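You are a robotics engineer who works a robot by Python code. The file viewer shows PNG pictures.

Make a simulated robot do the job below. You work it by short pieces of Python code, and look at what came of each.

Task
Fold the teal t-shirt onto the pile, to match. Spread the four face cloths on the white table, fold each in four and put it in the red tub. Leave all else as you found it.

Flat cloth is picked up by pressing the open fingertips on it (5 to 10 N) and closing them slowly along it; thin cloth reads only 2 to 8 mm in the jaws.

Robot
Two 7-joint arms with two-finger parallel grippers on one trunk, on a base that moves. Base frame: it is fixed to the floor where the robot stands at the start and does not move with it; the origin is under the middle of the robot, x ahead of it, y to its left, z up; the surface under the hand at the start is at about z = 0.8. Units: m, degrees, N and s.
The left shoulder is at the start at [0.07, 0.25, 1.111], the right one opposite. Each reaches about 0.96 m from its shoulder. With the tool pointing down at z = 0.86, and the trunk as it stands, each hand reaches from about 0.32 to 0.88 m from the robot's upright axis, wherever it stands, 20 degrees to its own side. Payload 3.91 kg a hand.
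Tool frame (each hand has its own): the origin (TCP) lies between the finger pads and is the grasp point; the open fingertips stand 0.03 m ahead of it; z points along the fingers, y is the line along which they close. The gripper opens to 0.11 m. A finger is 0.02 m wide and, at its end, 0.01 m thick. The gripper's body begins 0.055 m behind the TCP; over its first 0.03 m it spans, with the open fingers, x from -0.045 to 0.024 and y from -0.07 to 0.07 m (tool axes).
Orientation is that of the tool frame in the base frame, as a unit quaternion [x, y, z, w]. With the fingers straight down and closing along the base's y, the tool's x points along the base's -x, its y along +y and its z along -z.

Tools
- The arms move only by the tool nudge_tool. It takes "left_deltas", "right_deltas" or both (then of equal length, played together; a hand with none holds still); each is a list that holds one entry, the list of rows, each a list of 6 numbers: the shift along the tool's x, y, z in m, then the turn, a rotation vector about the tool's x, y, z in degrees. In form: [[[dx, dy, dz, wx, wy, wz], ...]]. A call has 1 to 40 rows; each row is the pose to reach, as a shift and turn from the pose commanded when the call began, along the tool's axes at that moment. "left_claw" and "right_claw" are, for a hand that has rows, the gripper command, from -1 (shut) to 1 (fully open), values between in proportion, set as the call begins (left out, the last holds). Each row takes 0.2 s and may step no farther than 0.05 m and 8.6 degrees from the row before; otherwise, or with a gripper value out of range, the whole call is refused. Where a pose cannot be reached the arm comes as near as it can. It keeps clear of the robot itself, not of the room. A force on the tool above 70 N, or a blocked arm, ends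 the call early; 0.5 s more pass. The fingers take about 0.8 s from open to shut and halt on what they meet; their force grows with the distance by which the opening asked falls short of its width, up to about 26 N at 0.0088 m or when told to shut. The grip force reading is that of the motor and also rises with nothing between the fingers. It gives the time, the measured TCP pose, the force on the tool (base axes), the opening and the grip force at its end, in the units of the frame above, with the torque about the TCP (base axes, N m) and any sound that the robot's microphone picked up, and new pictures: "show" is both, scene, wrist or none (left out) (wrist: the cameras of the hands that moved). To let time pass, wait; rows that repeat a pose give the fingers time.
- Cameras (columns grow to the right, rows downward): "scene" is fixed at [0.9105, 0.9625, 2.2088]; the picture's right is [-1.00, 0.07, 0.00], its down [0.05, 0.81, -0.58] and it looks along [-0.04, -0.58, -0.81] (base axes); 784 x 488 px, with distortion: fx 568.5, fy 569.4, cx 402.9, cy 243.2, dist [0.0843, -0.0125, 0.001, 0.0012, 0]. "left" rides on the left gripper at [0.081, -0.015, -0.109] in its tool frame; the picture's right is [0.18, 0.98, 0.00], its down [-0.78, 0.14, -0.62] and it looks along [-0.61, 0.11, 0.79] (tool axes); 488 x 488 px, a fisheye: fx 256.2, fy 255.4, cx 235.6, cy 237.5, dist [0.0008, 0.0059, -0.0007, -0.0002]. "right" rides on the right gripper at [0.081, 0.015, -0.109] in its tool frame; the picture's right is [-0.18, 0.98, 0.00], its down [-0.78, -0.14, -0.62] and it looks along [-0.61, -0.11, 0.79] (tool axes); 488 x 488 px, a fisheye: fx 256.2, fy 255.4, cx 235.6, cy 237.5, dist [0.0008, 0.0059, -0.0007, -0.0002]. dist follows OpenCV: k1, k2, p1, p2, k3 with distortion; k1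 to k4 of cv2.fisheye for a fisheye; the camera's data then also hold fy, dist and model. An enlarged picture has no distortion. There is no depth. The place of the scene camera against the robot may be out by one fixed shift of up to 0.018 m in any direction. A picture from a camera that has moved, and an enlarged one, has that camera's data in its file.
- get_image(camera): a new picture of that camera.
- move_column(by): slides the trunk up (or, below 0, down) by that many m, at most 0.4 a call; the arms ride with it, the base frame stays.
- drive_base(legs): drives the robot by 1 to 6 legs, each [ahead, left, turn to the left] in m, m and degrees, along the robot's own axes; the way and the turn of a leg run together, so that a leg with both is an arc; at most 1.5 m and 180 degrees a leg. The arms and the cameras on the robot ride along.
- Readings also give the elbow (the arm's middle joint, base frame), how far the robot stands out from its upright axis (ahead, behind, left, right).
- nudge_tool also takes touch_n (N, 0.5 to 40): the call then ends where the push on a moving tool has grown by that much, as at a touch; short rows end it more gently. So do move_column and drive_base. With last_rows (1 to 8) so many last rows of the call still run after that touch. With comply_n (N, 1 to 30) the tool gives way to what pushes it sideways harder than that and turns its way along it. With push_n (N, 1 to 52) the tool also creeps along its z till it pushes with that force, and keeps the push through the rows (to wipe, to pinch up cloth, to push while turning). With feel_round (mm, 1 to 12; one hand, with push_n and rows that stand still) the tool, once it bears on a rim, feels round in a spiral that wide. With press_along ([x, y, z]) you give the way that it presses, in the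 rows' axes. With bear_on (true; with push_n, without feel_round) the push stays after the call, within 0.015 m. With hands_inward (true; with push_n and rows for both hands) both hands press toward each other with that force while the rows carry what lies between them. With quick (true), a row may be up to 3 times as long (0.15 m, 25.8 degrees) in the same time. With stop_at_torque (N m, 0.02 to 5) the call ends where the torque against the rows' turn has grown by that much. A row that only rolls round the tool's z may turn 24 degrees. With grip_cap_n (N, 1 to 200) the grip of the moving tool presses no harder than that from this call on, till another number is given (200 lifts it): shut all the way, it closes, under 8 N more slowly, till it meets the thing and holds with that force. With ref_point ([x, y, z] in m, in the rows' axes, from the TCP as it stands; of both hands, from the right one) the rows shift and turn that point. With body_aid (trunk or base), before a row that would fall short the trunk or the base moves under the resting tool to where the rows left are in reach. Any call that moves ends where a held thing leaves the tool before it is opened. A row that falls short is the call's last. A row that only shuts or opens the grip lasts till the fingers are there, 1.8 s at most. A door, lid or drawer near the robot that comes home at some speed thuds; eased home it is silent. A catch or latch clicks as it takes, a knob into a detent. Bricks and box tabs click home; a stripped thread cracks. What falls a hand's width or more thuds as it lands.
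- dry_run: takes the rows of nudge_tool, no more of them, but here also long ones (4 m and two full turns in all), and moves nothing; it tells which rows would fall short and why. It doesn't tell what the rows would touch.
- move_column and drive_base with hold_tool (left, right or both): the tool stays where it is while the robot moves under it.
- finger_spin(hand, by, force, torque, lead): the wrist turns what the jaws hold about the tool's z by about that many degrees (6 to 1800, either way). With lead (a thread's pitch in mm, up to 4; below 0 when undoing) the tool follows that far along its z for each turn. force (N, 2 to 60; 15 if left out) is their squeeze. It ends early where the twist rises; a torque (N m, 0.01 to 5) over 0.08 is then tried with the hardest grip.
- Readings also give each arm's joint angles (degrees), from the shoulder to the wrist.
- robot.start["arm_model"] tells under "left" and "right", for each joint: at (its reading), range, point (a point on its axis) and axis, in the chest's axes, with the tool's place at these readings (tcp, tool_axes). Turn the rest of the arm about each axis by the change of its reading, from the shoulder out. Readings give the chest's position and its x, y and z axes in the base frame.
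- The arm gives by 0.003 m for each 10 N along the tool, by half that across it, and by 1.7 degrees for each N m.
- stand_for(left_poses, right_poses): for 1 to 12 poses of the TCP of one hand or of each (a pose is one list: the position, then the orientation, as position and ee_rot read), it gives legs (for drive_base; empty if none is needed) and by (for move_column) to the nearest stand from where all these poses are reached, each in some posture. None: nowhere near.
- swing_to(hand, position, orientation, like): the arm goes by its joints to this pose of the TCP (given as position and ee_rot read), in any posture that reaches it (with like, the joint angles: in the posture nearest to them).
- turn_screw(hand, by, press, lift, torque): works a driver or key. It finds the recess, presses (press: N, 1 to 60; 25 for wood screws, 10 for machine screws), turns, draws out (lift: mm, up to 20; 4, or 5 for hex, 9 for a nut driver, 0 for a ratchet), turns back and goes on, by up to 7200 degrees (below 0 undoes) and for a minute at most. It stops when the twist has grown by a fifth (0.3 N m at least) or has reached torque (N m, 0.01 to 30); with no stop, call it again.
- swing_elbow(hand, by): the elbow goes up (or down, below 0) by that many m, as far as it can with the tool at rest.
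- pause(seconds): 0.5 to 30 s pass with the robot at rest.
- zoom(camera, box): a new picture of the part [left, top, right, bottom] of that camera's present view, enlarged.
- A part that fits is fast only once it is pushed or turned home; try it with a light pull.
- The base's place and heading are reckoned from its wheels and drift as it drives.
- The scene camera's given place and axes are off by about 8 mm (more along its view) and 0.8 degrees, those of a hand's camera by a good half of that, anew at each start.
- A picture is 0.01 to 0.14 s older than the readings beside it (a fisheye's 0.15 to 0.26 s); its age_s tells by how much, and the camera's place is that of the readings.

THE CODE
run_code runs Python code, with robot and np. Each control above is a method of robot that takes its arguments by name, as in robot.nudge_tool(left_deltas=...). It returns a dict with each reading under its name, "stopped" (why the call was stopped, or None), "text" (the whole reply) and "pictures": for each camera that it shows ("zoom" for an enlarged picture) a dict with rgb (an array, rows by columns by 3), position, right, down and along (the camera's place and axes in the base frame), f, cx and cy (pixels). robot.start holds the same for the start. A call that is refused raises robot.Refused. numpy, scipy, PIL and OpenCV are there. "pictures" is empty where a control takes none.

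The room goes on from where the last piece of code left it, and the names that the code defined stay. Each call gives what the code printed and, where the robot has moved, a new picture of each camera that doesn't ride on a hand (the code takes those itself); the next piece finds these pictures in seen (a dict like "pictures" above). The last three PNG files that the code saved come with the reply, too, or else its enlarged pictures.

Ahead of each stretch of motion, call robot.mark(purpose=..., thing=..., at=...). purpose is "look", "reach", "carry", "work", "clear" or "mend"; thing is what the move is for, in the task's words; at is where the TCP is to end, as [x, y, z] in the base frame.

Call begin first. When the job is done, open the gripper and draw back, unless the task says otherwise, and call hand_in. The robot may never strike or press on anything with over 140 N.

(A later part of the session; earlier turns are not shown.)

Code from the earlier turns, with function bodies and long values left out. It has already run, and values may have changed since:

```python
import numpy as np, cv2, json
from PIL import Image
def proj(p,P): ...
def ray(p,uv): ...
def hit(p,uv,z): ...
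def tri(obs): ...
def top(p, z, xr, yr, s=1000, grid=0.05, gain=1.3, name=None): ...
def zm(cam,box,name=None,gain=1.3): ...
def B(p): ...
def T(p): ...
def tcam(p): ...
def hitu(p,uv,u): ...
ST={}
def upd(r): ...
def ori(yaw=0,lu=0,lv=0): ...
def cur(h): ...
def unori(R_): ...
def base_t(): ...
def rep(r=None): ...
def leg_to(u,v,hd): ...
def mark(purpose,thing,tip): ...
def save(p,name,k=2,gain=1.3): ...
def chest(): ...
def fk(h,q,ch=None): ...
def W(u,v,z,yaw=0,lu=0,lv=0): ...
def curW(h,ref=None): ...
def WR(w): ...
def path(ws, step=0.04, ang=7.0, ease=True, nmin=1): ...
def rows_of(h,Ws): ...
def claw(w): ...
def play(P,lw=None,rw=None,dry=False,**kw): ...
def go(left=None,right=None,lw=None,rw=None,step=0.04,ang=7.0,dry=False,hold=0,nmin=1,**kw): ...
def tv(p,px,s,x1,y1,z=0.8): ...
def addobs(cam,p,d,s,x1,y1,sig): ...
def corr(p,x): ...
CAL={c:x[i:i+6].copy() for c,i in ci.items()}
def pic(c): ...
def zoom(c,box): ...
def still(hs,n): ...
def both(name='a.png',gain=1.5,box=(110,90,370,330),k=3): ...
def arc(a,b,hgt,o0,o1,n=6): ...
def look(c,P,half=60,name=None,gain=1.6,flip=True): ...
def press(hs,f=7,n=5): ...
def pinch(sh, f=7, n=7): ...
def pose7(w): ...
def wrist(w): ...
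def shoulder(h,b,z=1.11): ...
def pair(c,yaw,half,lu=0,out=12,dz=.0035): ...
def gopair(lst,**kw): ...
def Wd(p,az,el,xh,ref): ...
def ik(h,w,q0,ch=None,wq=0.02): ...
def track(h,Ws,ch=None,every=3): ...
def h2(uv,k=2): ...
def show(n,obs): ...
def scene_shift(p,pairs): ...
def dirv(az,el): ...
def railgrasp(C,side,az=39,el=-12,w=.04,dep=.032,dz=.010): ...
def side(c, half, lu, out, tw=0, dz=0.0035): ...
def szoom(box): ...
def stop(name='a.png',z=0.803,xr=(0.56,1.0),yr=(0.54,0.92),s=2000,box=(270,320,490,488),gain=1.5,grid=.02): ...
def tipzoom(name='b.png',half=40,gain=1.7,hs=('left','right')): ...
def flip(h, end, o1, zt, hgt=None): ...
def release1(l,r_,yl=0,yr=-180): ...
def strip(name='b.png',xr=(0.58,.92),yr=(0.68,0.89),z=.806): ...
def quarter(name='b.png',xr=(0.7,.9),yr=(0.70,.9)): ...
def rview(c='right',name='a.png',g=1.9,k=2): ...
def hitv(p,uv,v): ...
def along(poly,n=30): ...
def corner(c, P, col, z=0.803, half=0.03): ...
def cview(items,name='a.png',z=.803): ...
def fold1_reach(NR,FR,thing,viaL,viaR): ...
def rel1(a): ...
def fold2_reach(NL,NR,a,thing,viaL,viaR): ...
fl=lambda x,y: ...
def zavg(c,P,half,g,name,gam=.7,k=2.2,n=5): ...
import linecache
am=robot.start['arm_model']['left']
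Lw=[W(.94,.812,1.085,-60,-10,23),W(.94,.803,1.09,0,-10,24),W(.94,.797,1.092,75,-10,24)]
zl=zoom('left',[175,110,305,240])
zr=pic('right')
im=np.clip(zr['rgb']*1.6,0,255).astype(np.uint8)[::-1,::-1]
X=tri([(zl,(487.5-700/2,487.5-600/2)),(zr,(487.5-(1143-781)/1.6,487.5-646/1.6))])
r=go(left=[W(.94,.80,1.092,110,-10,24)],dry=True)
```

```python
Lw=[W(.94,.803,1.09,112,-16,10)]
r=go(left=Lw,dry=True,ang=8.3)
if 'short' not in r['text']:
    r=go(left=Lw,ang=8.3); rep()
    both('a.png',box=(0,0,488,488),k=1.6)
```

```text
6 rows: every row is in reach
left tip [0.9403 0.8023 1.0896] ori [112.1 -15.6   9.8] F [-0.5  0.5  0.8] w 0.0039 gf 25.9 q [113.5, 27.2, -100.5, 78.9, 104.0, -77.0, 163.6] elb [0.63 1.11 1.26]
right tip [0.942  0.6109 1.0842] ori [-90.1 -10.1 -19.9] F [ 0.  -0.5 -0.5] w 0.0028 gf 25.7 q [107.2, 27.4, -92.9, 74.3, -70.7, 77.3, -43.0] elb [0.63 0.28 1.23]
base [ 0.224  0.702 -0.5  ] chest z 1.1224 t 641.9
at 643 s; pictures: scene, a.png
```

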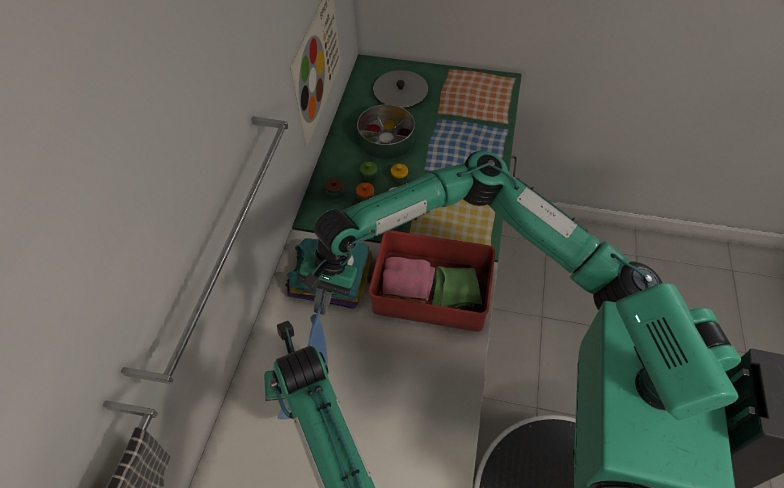

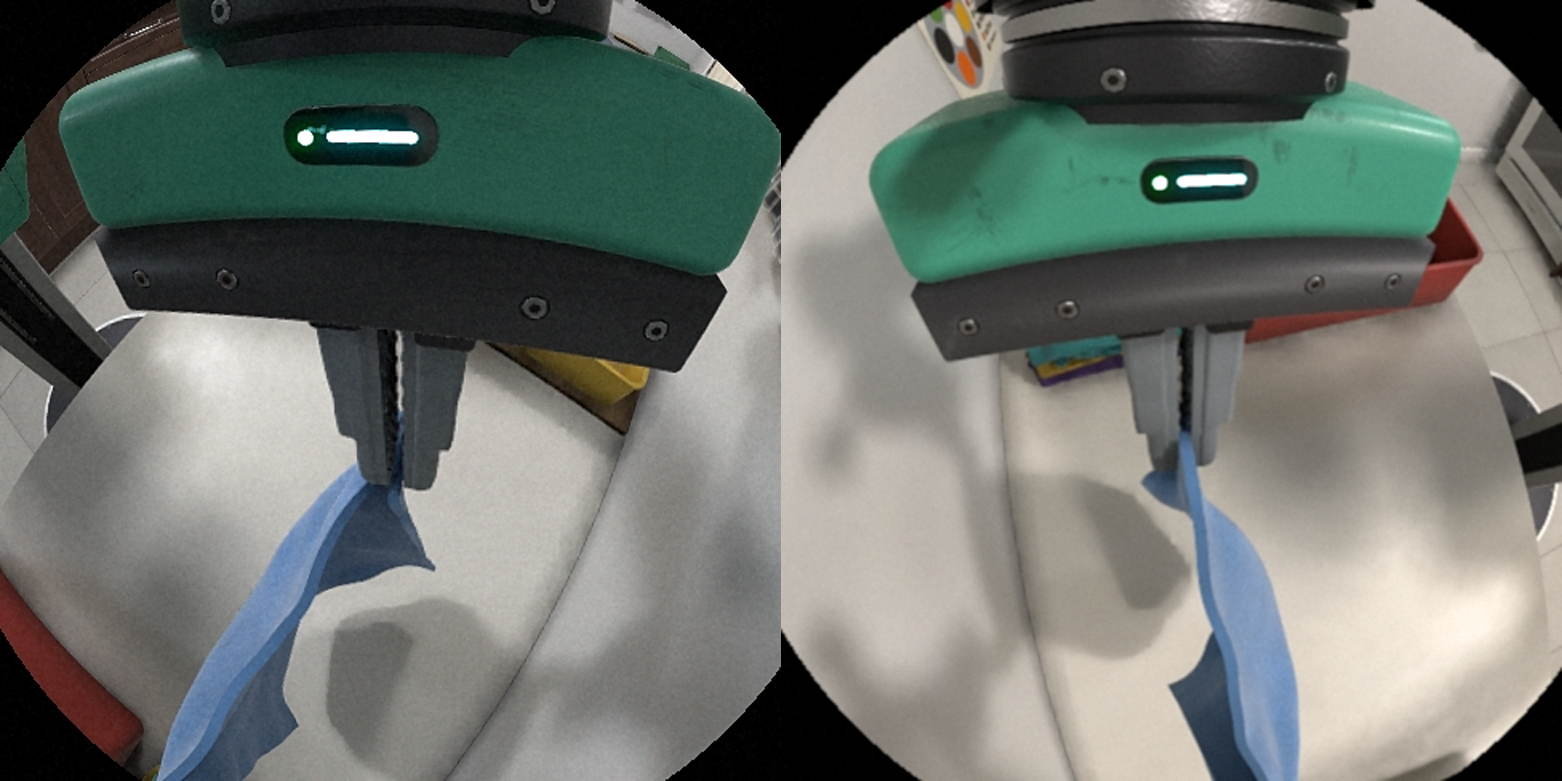

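```python
pts=[(.925,1.055),(.875,1.003),(.785,.914),(.712,.852),(.668,.829),(.652,.816)]
Lw=[W(u,.806,z,y,lu,lv) for (u,z),y,lu,lv in zip(pts,(112,109,100,90,83,80),(-17,-18,-19,-19,-18,-17),(10,10,10,10,10,10))]
Rw=[W(u+du,.611,z+.002,-90,lu,lv) for (u,z),du,lu,lv in zip(pts,(.002,.004,.007,.009,.009,.009),(-11,-14,-18,-20,-20,-20),(-20,-19,-17,-15,-13,-12))]
r=go(left=Lw,right=Rw,dry=True)
if 'short' not in r['text']:
    mark('mend','blue face cloth',[.652,.806,.816])
    r=go(left=Lw,right=Rw,step=.03); rep()
    both('a.png',box=(0,0,488,488),k=1.6)
    stop('b.png')
```

```text
12 rows: every row is in reach
left tip [0.6525 0.8055 0.815 ] ori [ 80.  -17.3  10.2] F [-0.4  0.3  0.7] w 0.0039 gf 25.9 q [45.8, 39.5, -62.8, 136.0, 46.9, -97.4, 160.2] elb [0.53 1.19 0.91]
right tip [0.6611 0.6117 0.8168] ori [-90.1 -20.1 -12.1] F [ 0.1 -0.2  0.1] w 0.0028 gf 26.3 q [92.1, 39.0, -112.4, 135.1, -127.9, 66.0, 15.6] elb [0.61 0.21 1.13]
base [ 0.224  0.702 -0.5  ] chest z 1.1219 t 647.9
at 648 s; pictures: scene, a.png, b.png
```

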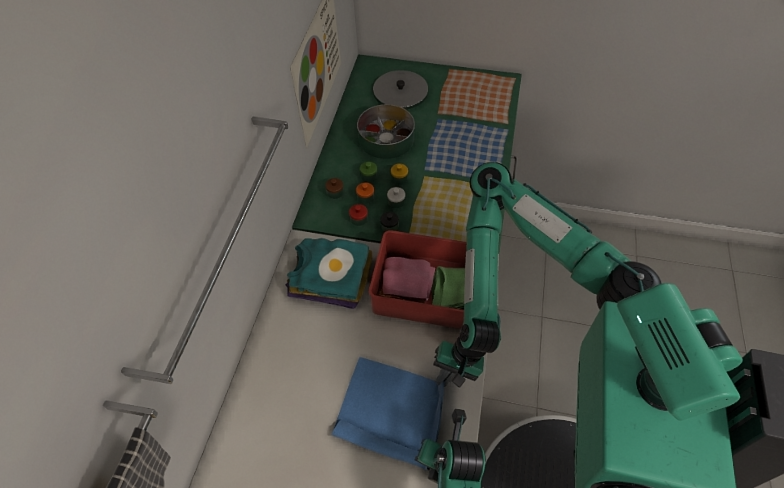

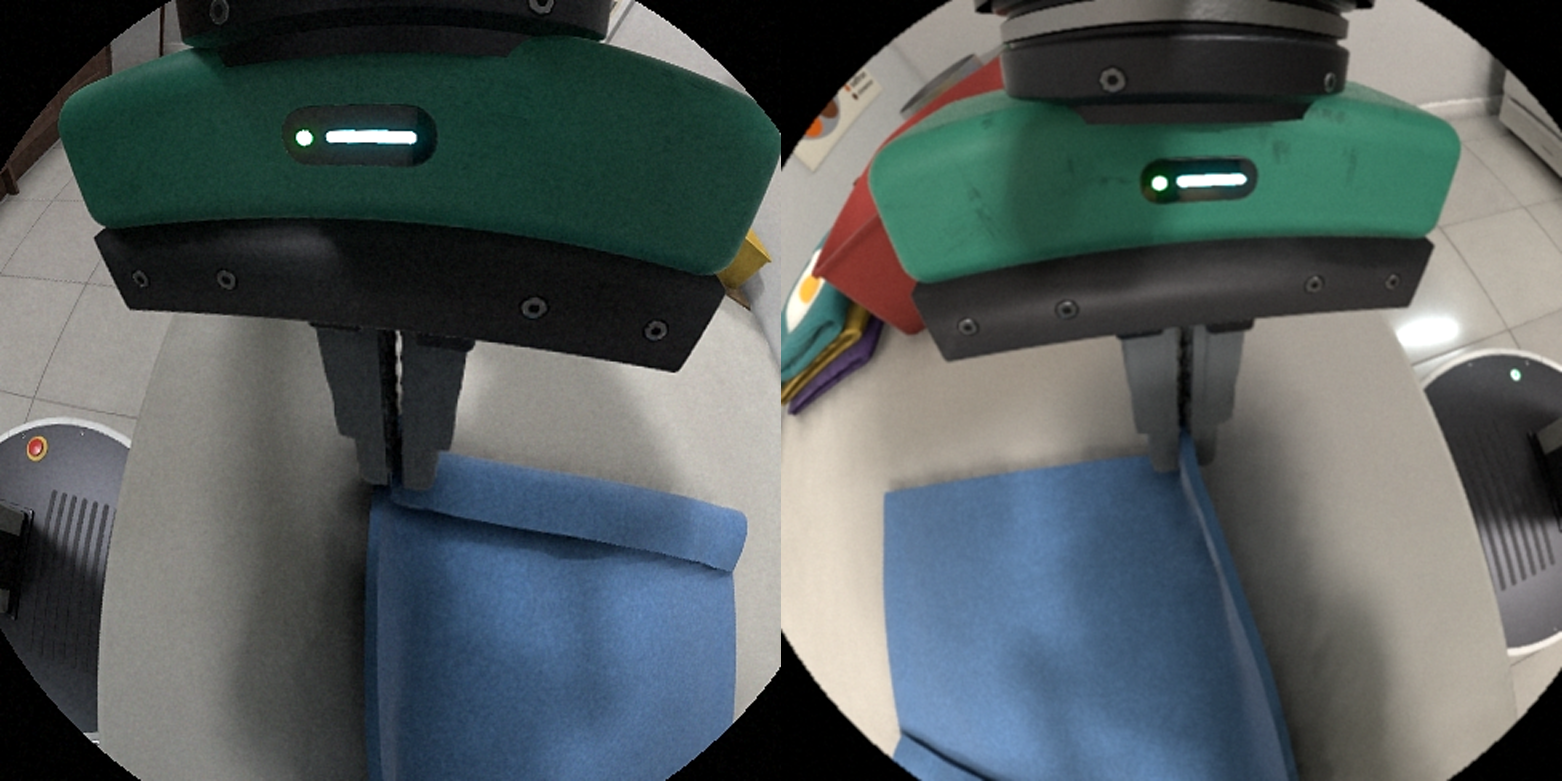

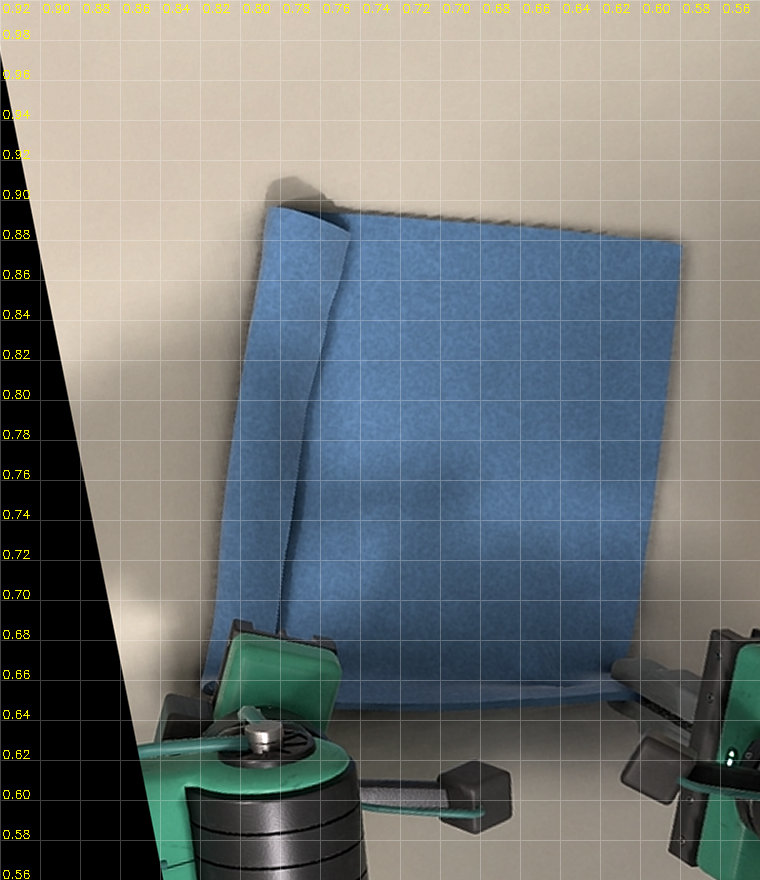

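```python
for k in robot.start['pictures']: print(k)
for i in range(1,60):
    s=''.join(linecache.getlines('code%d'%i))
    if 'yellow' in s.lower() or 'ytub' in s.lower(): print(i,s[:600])
pl=pic('left'); save(pl,'a.png',2,1.8)
p0=corr(tcam(robot.start['pictures']['left']),CAL['left']); print(p0['position'],p0['along']); save(p0,'b.png',2,1.5)
```

```text
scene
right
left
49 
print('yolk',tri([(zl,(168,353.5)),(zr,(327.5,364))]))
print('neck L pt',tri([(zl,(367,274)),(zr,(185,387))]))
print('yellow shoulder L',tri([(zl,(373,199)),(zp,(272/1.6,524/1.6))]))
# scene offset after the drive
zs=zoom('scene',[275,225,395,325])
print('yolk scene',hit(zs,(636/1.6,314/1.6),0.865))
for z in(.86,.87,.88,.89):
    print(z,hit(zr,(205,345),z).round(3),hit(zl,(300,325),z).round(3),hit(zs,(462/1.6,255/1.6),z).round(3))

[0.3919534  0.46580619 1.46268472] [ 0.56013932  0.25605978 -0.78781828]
at 648 s; pictures: a.png, b.png
```

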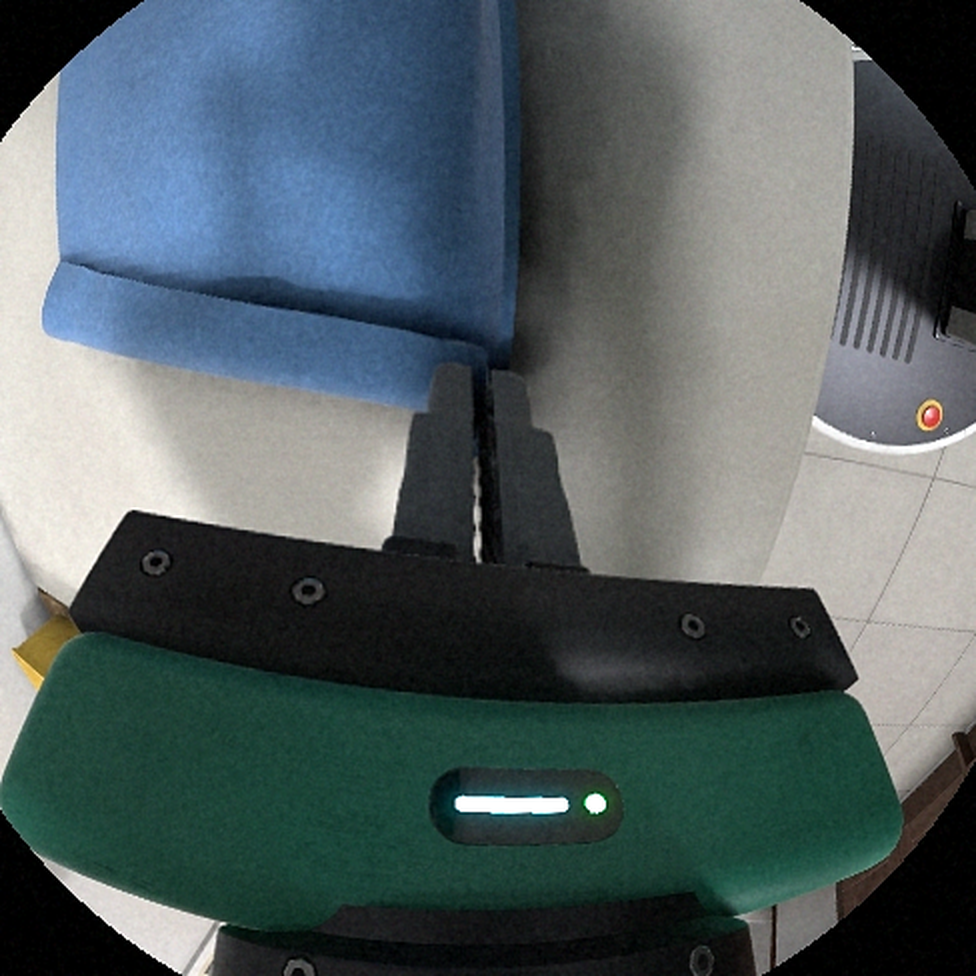

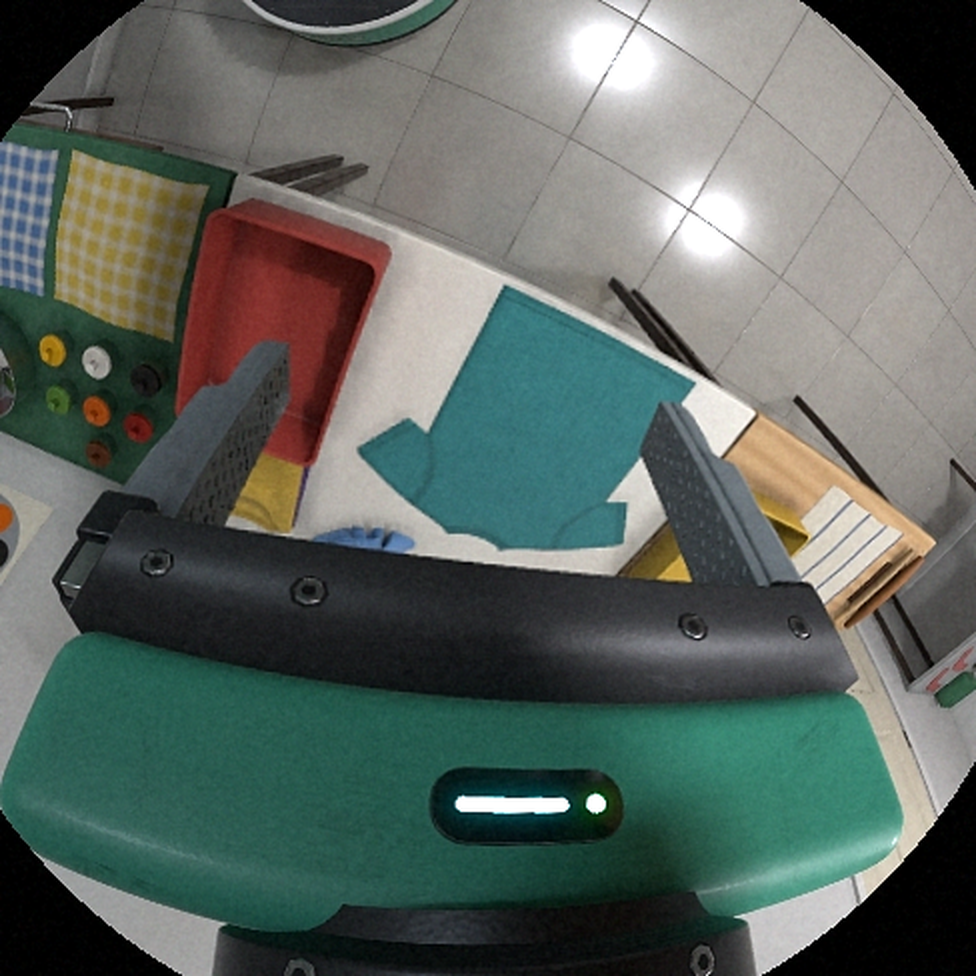

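```python
for n_,b,z_ in(('tub near rim corner',(808,537),.92),('tub rim',(760,497),.92),('wood near L',(935,545),.80),('wood near R',(756,413),.80)):
    print(n_,hit(p0,np.array(b)/2,z_).round(3))
print(ST.keys())
print(T(ST['left_elbow']) if 'left_elbow' in ST else None)
```

```text
tub near rim corner [0.656 1.248 0.92 ]
tub rim [0.63  1.072 0.92 ]
wood near L [0.559 1.934 0.8  ]
wood near R [0.547 1.058 0.8  ]
dict_keys(['stopped', 'clock', 'left_position', 'left_ee_rot', 'left_wrist_force', 'left_ft_torque', 'left_grip_width', 'left_finger_force', 'left_joint angles', 'left_elbow', 'right_position', 'right_ee_rot', 'right_wrist_force', 'right_ft_torque', 'right_grip_width', 'right_finger_force', 'right_joint angles', 'right_elbow', 'trunk travel left (down, up)', 'robot x, y, heading', 'stands out', 'chest position', 'chest axes', 'arm_model', "left joints allow a turn about the tool's z of", "right joints allow a turn about the tool's z of", 'left_mean force', 'right_mean force'])
[0.53021252 1.19075669 0.906     ]
at 648 s; pictures: none, as the robot has not moved
```

```python
mark('mend','blue face cloth',[.66,.87,.83])
Lw=[W(.655,.807,.812,79,-14,9),W(.658,.83,.8085,76,-9,6),W(.66,.858,.8085,72,-6,4),W(.66,.874,.835,64,-4,4)]
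r=go(left=Lw,dry=True)
if 'short' not in r['text']:
    r=go(left=Lw[:1],lw=.022,nmin=2)
    r=go(left=Lw[1:],step=.014); rep()
    both('a.png',box=(0,0,488,488),k=1.6)
    stop('b.png')
```

```text
5 rows: every row is in reach
left tip [0.66   0.8745 0.8341] ori [64.  -4.1  4.3] F [-0.1  0.5  0.1] w 0.0218 gf 0.0 q [52.1, 46.7, -59.4, 130.4, 68.1, -101.3, 137.9] elb [0.53 1.23 0.95]
right tip [0.6612 0.6117 0.8168] ori [-90.1 -20.1 -12.1] F [ 0.1 -0.1 -0.1] w 0.0028 gf 26.0 q [91.9, 39.0, -112.5, 135.0, -128.1, 66.0, 15.7] elb [0.61 0.21 1.13]
base [ 0.224  0.702 -0.5  ] chest z 1.1232 t 650.4
at 650 s; pictures: scene, a.png, b.png
```

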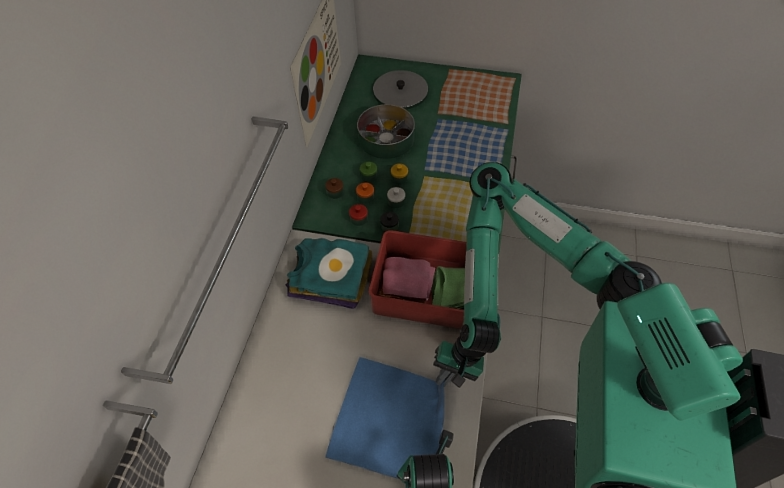

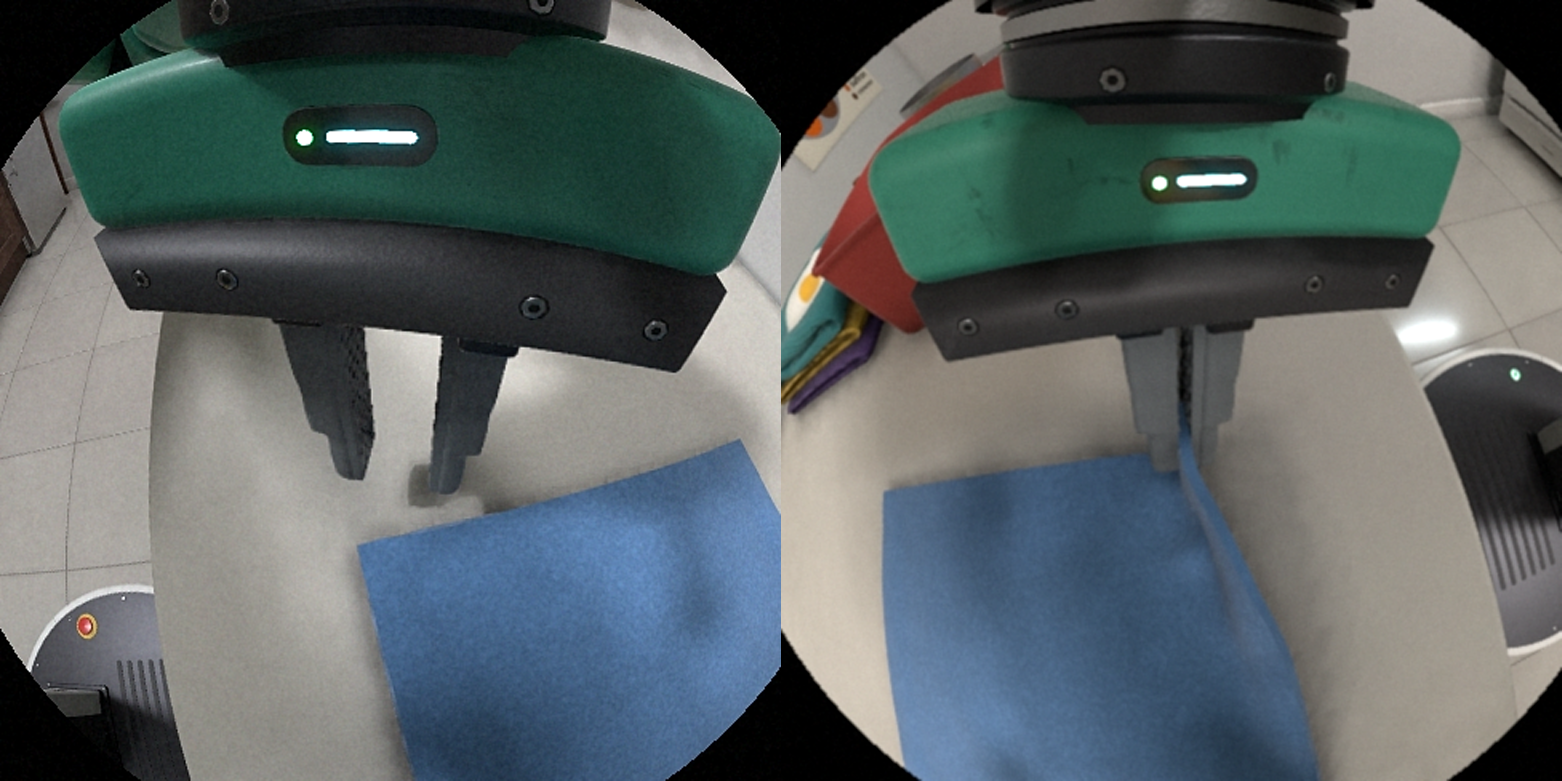

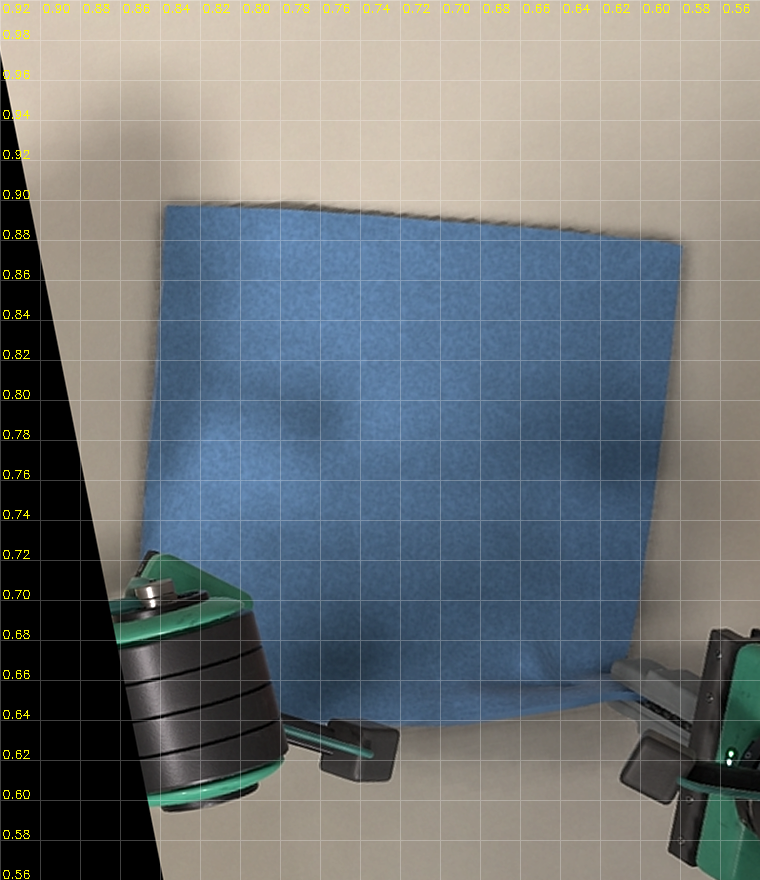

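```python
mark('mend','blue face cloth',[.645,.79,.89])
Lw=[W(.66,.87,.85,56,-3,5),W(.656,.855,.87,44,-2,6),W(.652,.825,.885,28,0,6),W(.648,.78,.89,10,0,5)]
Rw=[W(.657,.608,.819,-90,-20,-12),W(.645,.601,.825,-91,-19,-12),W(.636,.591,.849,-96,-14,-10),W(.69,.58,.89,-120,-6,-6)]
r=go(left=Lw,right=Rw,dry=True)
if 'short' not in r['text']:
    r=go(left=Lw,right=Rw,lw=.03,rw=.022,step=.02,ang=8); rep()
    p=stop('b.png')
    cview([('left',(.645,.852)),('left',(.625,.605)),('right',(.625,.605)),('right',(.878,.58))])
```

```text
10 rows: every row is in reach
left tip [0.6479 0.7791 0.8895] ori [9.7 0.1 4.7] F [-0.   0.4  0.1] w 0.0297 gf 0.0 q [72.9, 34.1, -73.7, 126.3, 82.2, -98.7, 99.5] elb [0.62 1.16 1.03]
right tip [0.6904 0.5801 0.891 ] ori [-119.9   -6.    -5.9] F [-0.6 -0.5 -0.5] w 0.0218 gf 0.0 q [101.2, 41.3, -104.6, 125.4, -92.8, 72.8, 23.6] elb [0.59 0.2  1.18]
base [ 0.224  0.702 -0.5  ] chest z 1.122 t 652.8
at 653 s; pictures: scene, b.png, a.png
```

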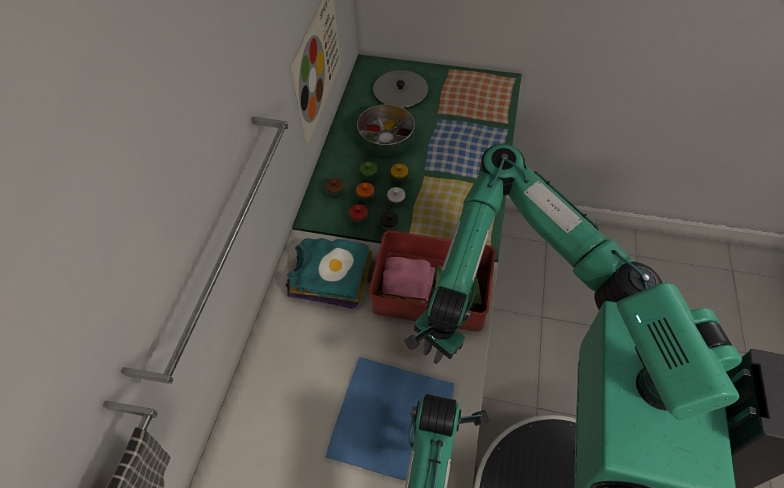

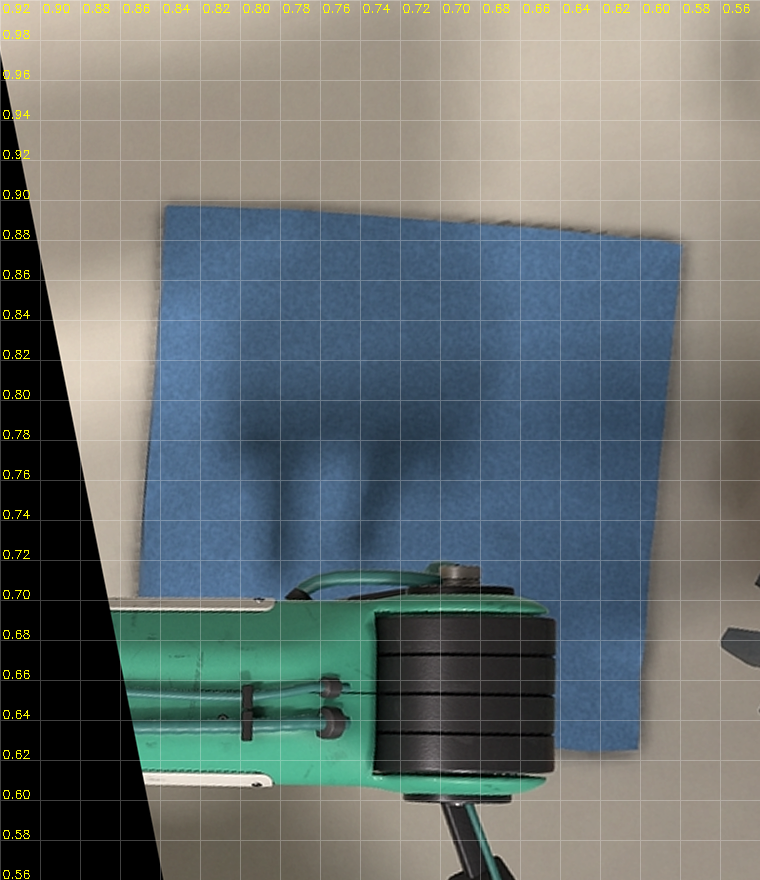

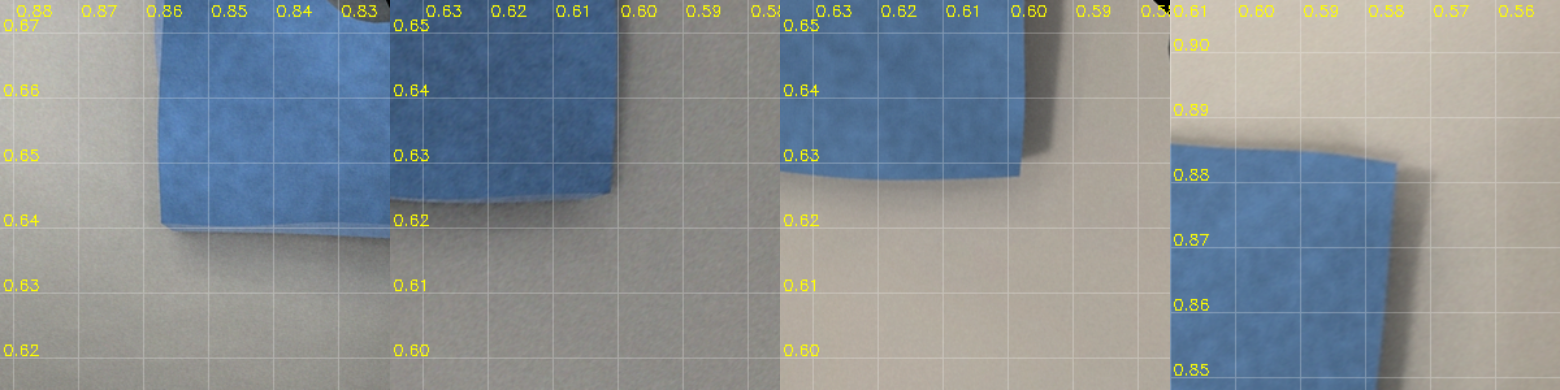

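```python
import functools
_mark=mark
def mark(purpose,thing,tip): _mark('mend' if REDO else purpose,thing,tip)
REDO=True
hs=['left','right']
res=fold1_reach((.6255,.601),(.883,.575),'blue face cloth',[W(.642,.68,.885,-2,0,1)],[W(.82,.583,.89,-163,-2,-4)])
if res:
    t,n,a=res
    tipzoom('a.png')
    r=press(hs,f=6,n=4); rep()
    r=pinch({h:.008*n for h in hs},f=6,n=5); rep()
    tipzoom('b.png')
```

```text
12 rows: every row is in reach
left tip [0.6402 0.6101 0.8   ] ori [-5.6  0.1 -3.1] F [0.9 0.2 4. ] w 0.0297 gf 0.1 q [73.5, 5.5, -89.9, 104.5, 74.2, -95.7, 93.5] elb [0.68 0.97 1.01]
right tip [0.87   0.587  0.8035] ori [174.4   0.   -3.4] F [-0.1 -1.8  7.1] w 0.0297 gf 0.0 q [91.6, 26.3, -107.1, 84.1, -85.1, 70.9, 61.7] elb [0.65 0.29 1.13]
base [ 0.224  0.702 -0.5  ] chest z 1.1232 t 657.0
left tip [0.6408 0.6174 0.8007] ori [-6.  -0.3 -2.8] F [-0.3  0.   6.6] w 0.0031 gf 26.7 q [73.5, 6.7, -89.9, 105.7, 73.7, -95.4, 93.1] elb [0.68 0.98 1.01]
right tip [0.8704 0.5951 0.8051] ori [174.2  -0.2  -3.3] F [-0.4 -2.5  7.9] w 0.0064 gf 11.1 q [91.6, 25.3, -107.0, 83.6, -85.1, 71.1, 62.3] elb [0.66 0.3  1.13]
base [ 0.224  0.702 -0.5  ] chest z 1.1231 t 659.2
at 659 s; pictures: scene, a.png, b.png
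```

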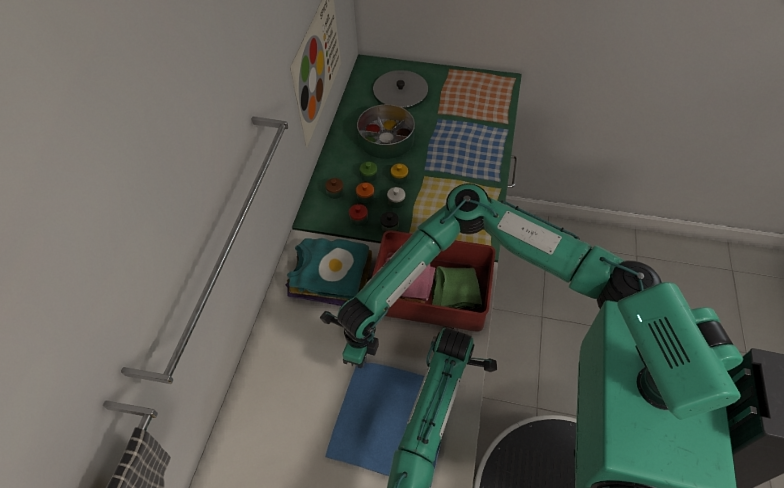

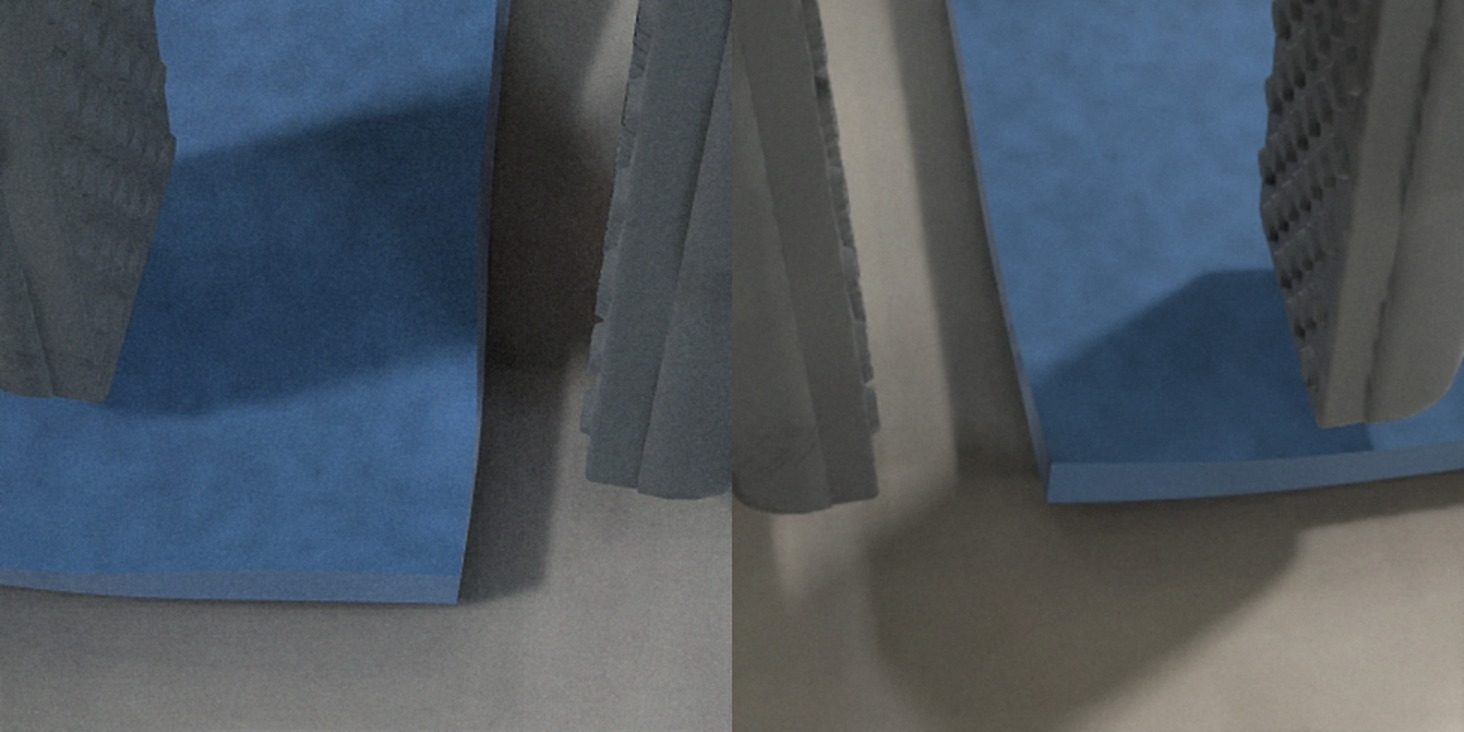

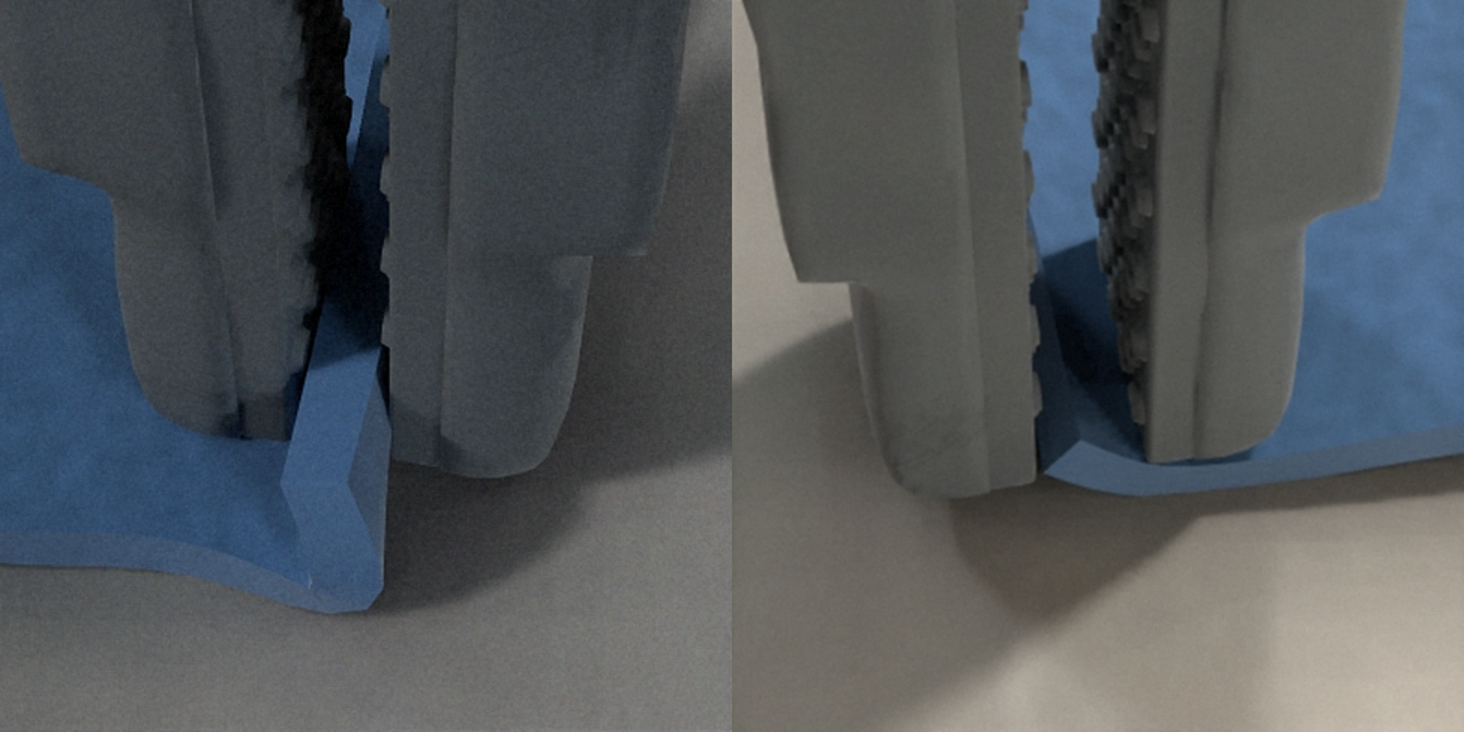

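```python
c=curW('right',a-180)
r=go(right=[c+[0,.0,.005,0,0,1],W(.8705,.594,.811,a-180,0,-2)],rw=.036,nmin=3); rep()
z=look('right',cur('right')[0],55); top(z,.806,(.84,.91),(.55,.63),s=9000,grid=.01,gain=1.8,name='a.png')
r=upd(robot.swing_elbow(hand='left',by=.14)); print(r['text'][:300]); rep()
tipzoom('b.png')
```

```text
left tip [0.641  0.6174 0.8006] ori [-6.  -0.3 -2.8] F [-1.  -0.1  7. ] w 0.0031 gf 25.5 q [73.6, 6.7, -89.9, 105.8, 73.7, -95.5, 93.2] elb [0.68 0.98 1.01]
right tip [0.8705 0.5944 0.8072] ori [174.4   0.   -2. ] F [-0.3 -0.5 -0.4] w 0.0356 gf 0.1 q [92.1, 24.7, -107.3, 83.5, -85.3, 72.2, 62.8] elb [0.66 0.3  1.13]
base [ 0.224  0.702 -0.5  ] chest z 1.1229 t 660.0
clock: 661.5
left_position: [0.7735, 0.4387, 0.8307]
left_ee_rot: [0.173, 0.985, 0.023, 0.002]
left_wrist_force: [-1.1, -1.0, 8.0]
left_ft_torque: [-0.05, -0.01, 0.0]
left_grip_width: 0.0031
left_finger_force: 26.0
left_joint angles: [95.3, 3.0, -110.1, 105.9, 90.1, -72.2, 96.7]
left_elbow: [0.9049,
left tip [0.6412 0.6175 0.8007] ori [-5.6 -0.  -2.6] F [-0.8 -1.2  8. ] w 0.0031 gf 26.0 q [95.3, 3.0, -110.1, 105.9, 90.1, -72.2, 96.7] elb [0.69 0.95 1.15]
right tip [0.8707 0.5943 0.8075] ori [174.3   0.   -2. ] F [-0.6 -0.6 -0.4] w 0.0356 gf 0.0 q [92.3, 24.8, -107.3, 83.6, -85.2, 72.4, 62.8] elb [0.66 0.3  1.13]
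base [ 0.224  0.702 -0.5  ] chest z 1.1216 t 661.5
at 661 s; pictures: scene, a.png, b.png
```

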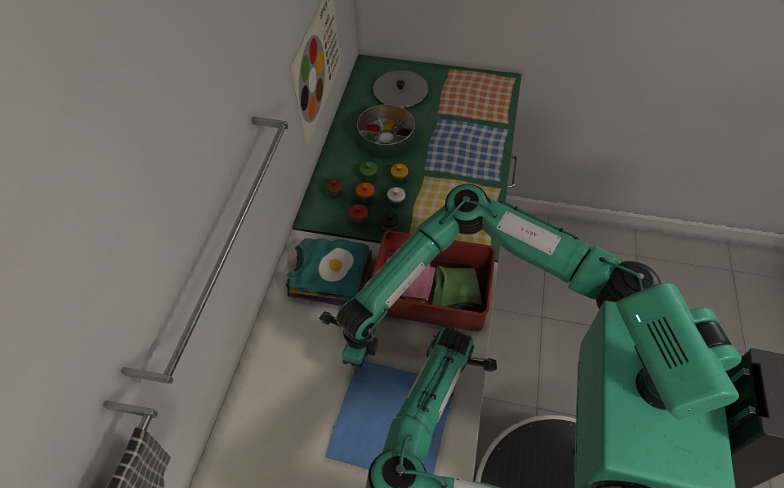

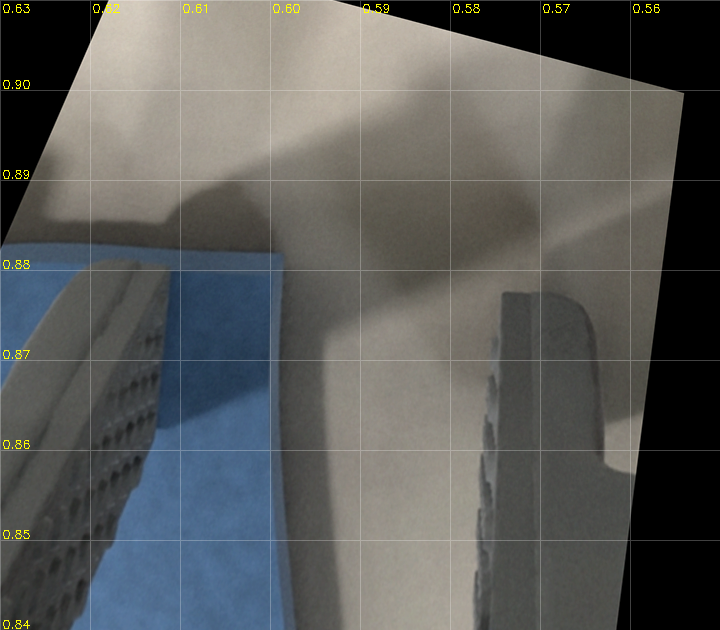

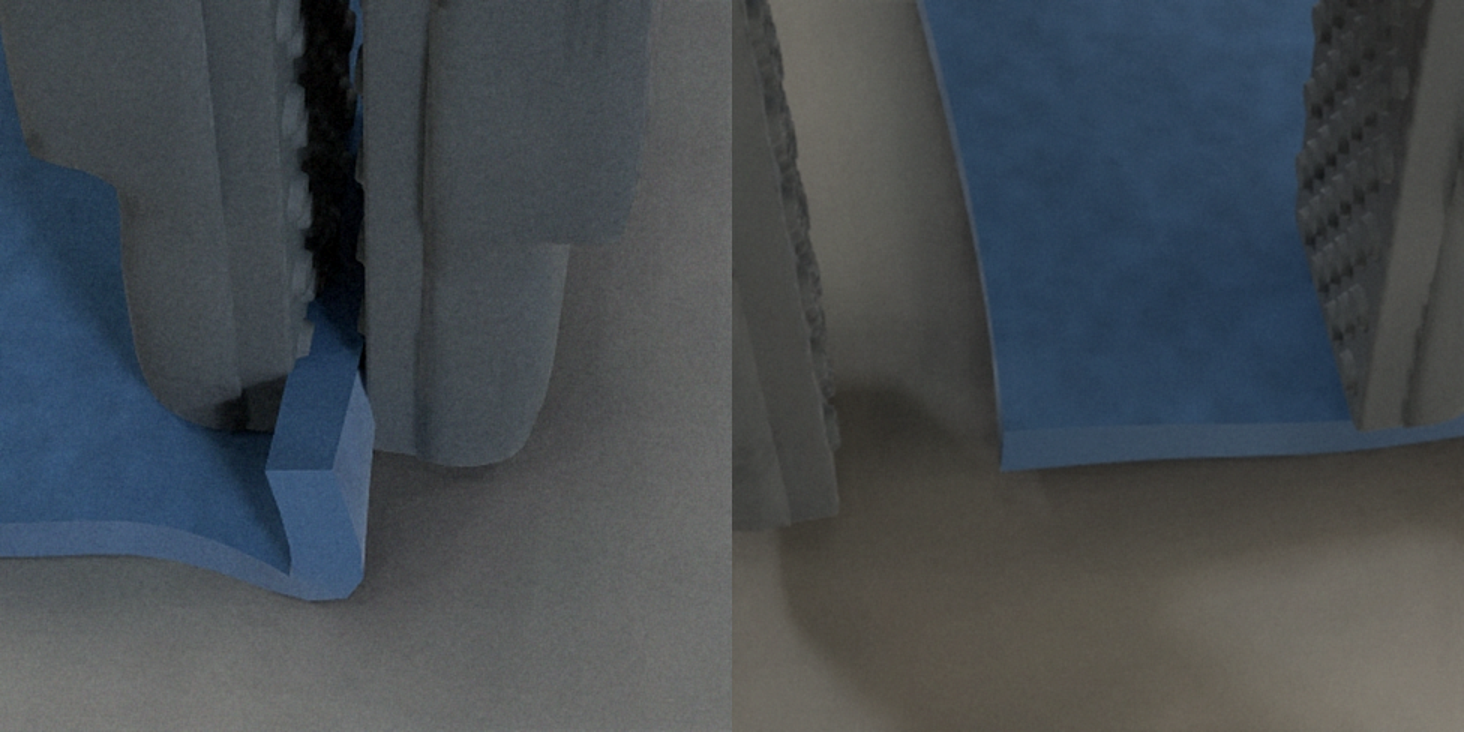

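```python
z=look('right',cur('right')[0],55); top(z,.806,(.84,.91),(.55,.63),s=9000,grid=.01,gain=1.8,name='a.png')
im=top(z,.806,(.874,.878),(.57,.61),s=10000,grid=0,gain=1.).astype(int); m=(im[...,2]-im[...,0]>20).mean(0)>.5; ve=.61-np.where(m)[0].max()/10000; print('edge',ve)
r=go(right=[W(.869,ve+.0085,.8075,a-180,0,-1),W(.869,ve+.009,.806,a-180,0,-1)],step=.006)
r=press(['right'],f=7,n=4); rep()
r=pinch({'right':.011*n},f=7,n=6); rep()
tipzoom('b.png')
```

```text
edge 0.5866
left tip [0.6412 0.6175 0.8008] ori [-5.6 -0.1 -2.7] F [ 0.7 -1.   7.2] w 0.0031 gf 25.8 q [95.3, 3.0, -110.1, 105.8, 90.0, -72.1, 96.7] elb [0.69 0.95 1.15]
right tip [0.8689 0.5958 0.804 ] ori [174.3   0.2  -1.1] F [-0.6 -2.1  7.9] w 0.0353 gf 0.0 q [92.0, 24.2, -107.6, 83.2, -85.5, 72.7, 63.2] elb [0.66 0.3  1.13]
base [ 0.224  0.702 -0.5  ] chest z 1.1219 t 663.5
left tip [0.6412 0.6177 0.8008] ori [-5.6 -0.1 -2.7] F [ 0.3 -1.1  7.1] w 0.0031 gf 26.1 q [95.3, 3.0, -110.1, 105.8, 90.0, -72.1, 96.7] elb [0.69 0.95 1.15]
right tip [0.8703 0.6073 0.8045] ori [174.3   0.3  -0.8] F [-0.9  0.1  7.5] w 0.0028 gf 26.4 q [91.9, 22.6, -107.3, 82.1, -85.2, 73.2, 63.7] elb [0.66 0.31 1.13]
base [ 0.224  0.702 -0.5  ] chest z 1.1218 t 666.3
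at 666 s; pictures: scene, a.png, b.png
```

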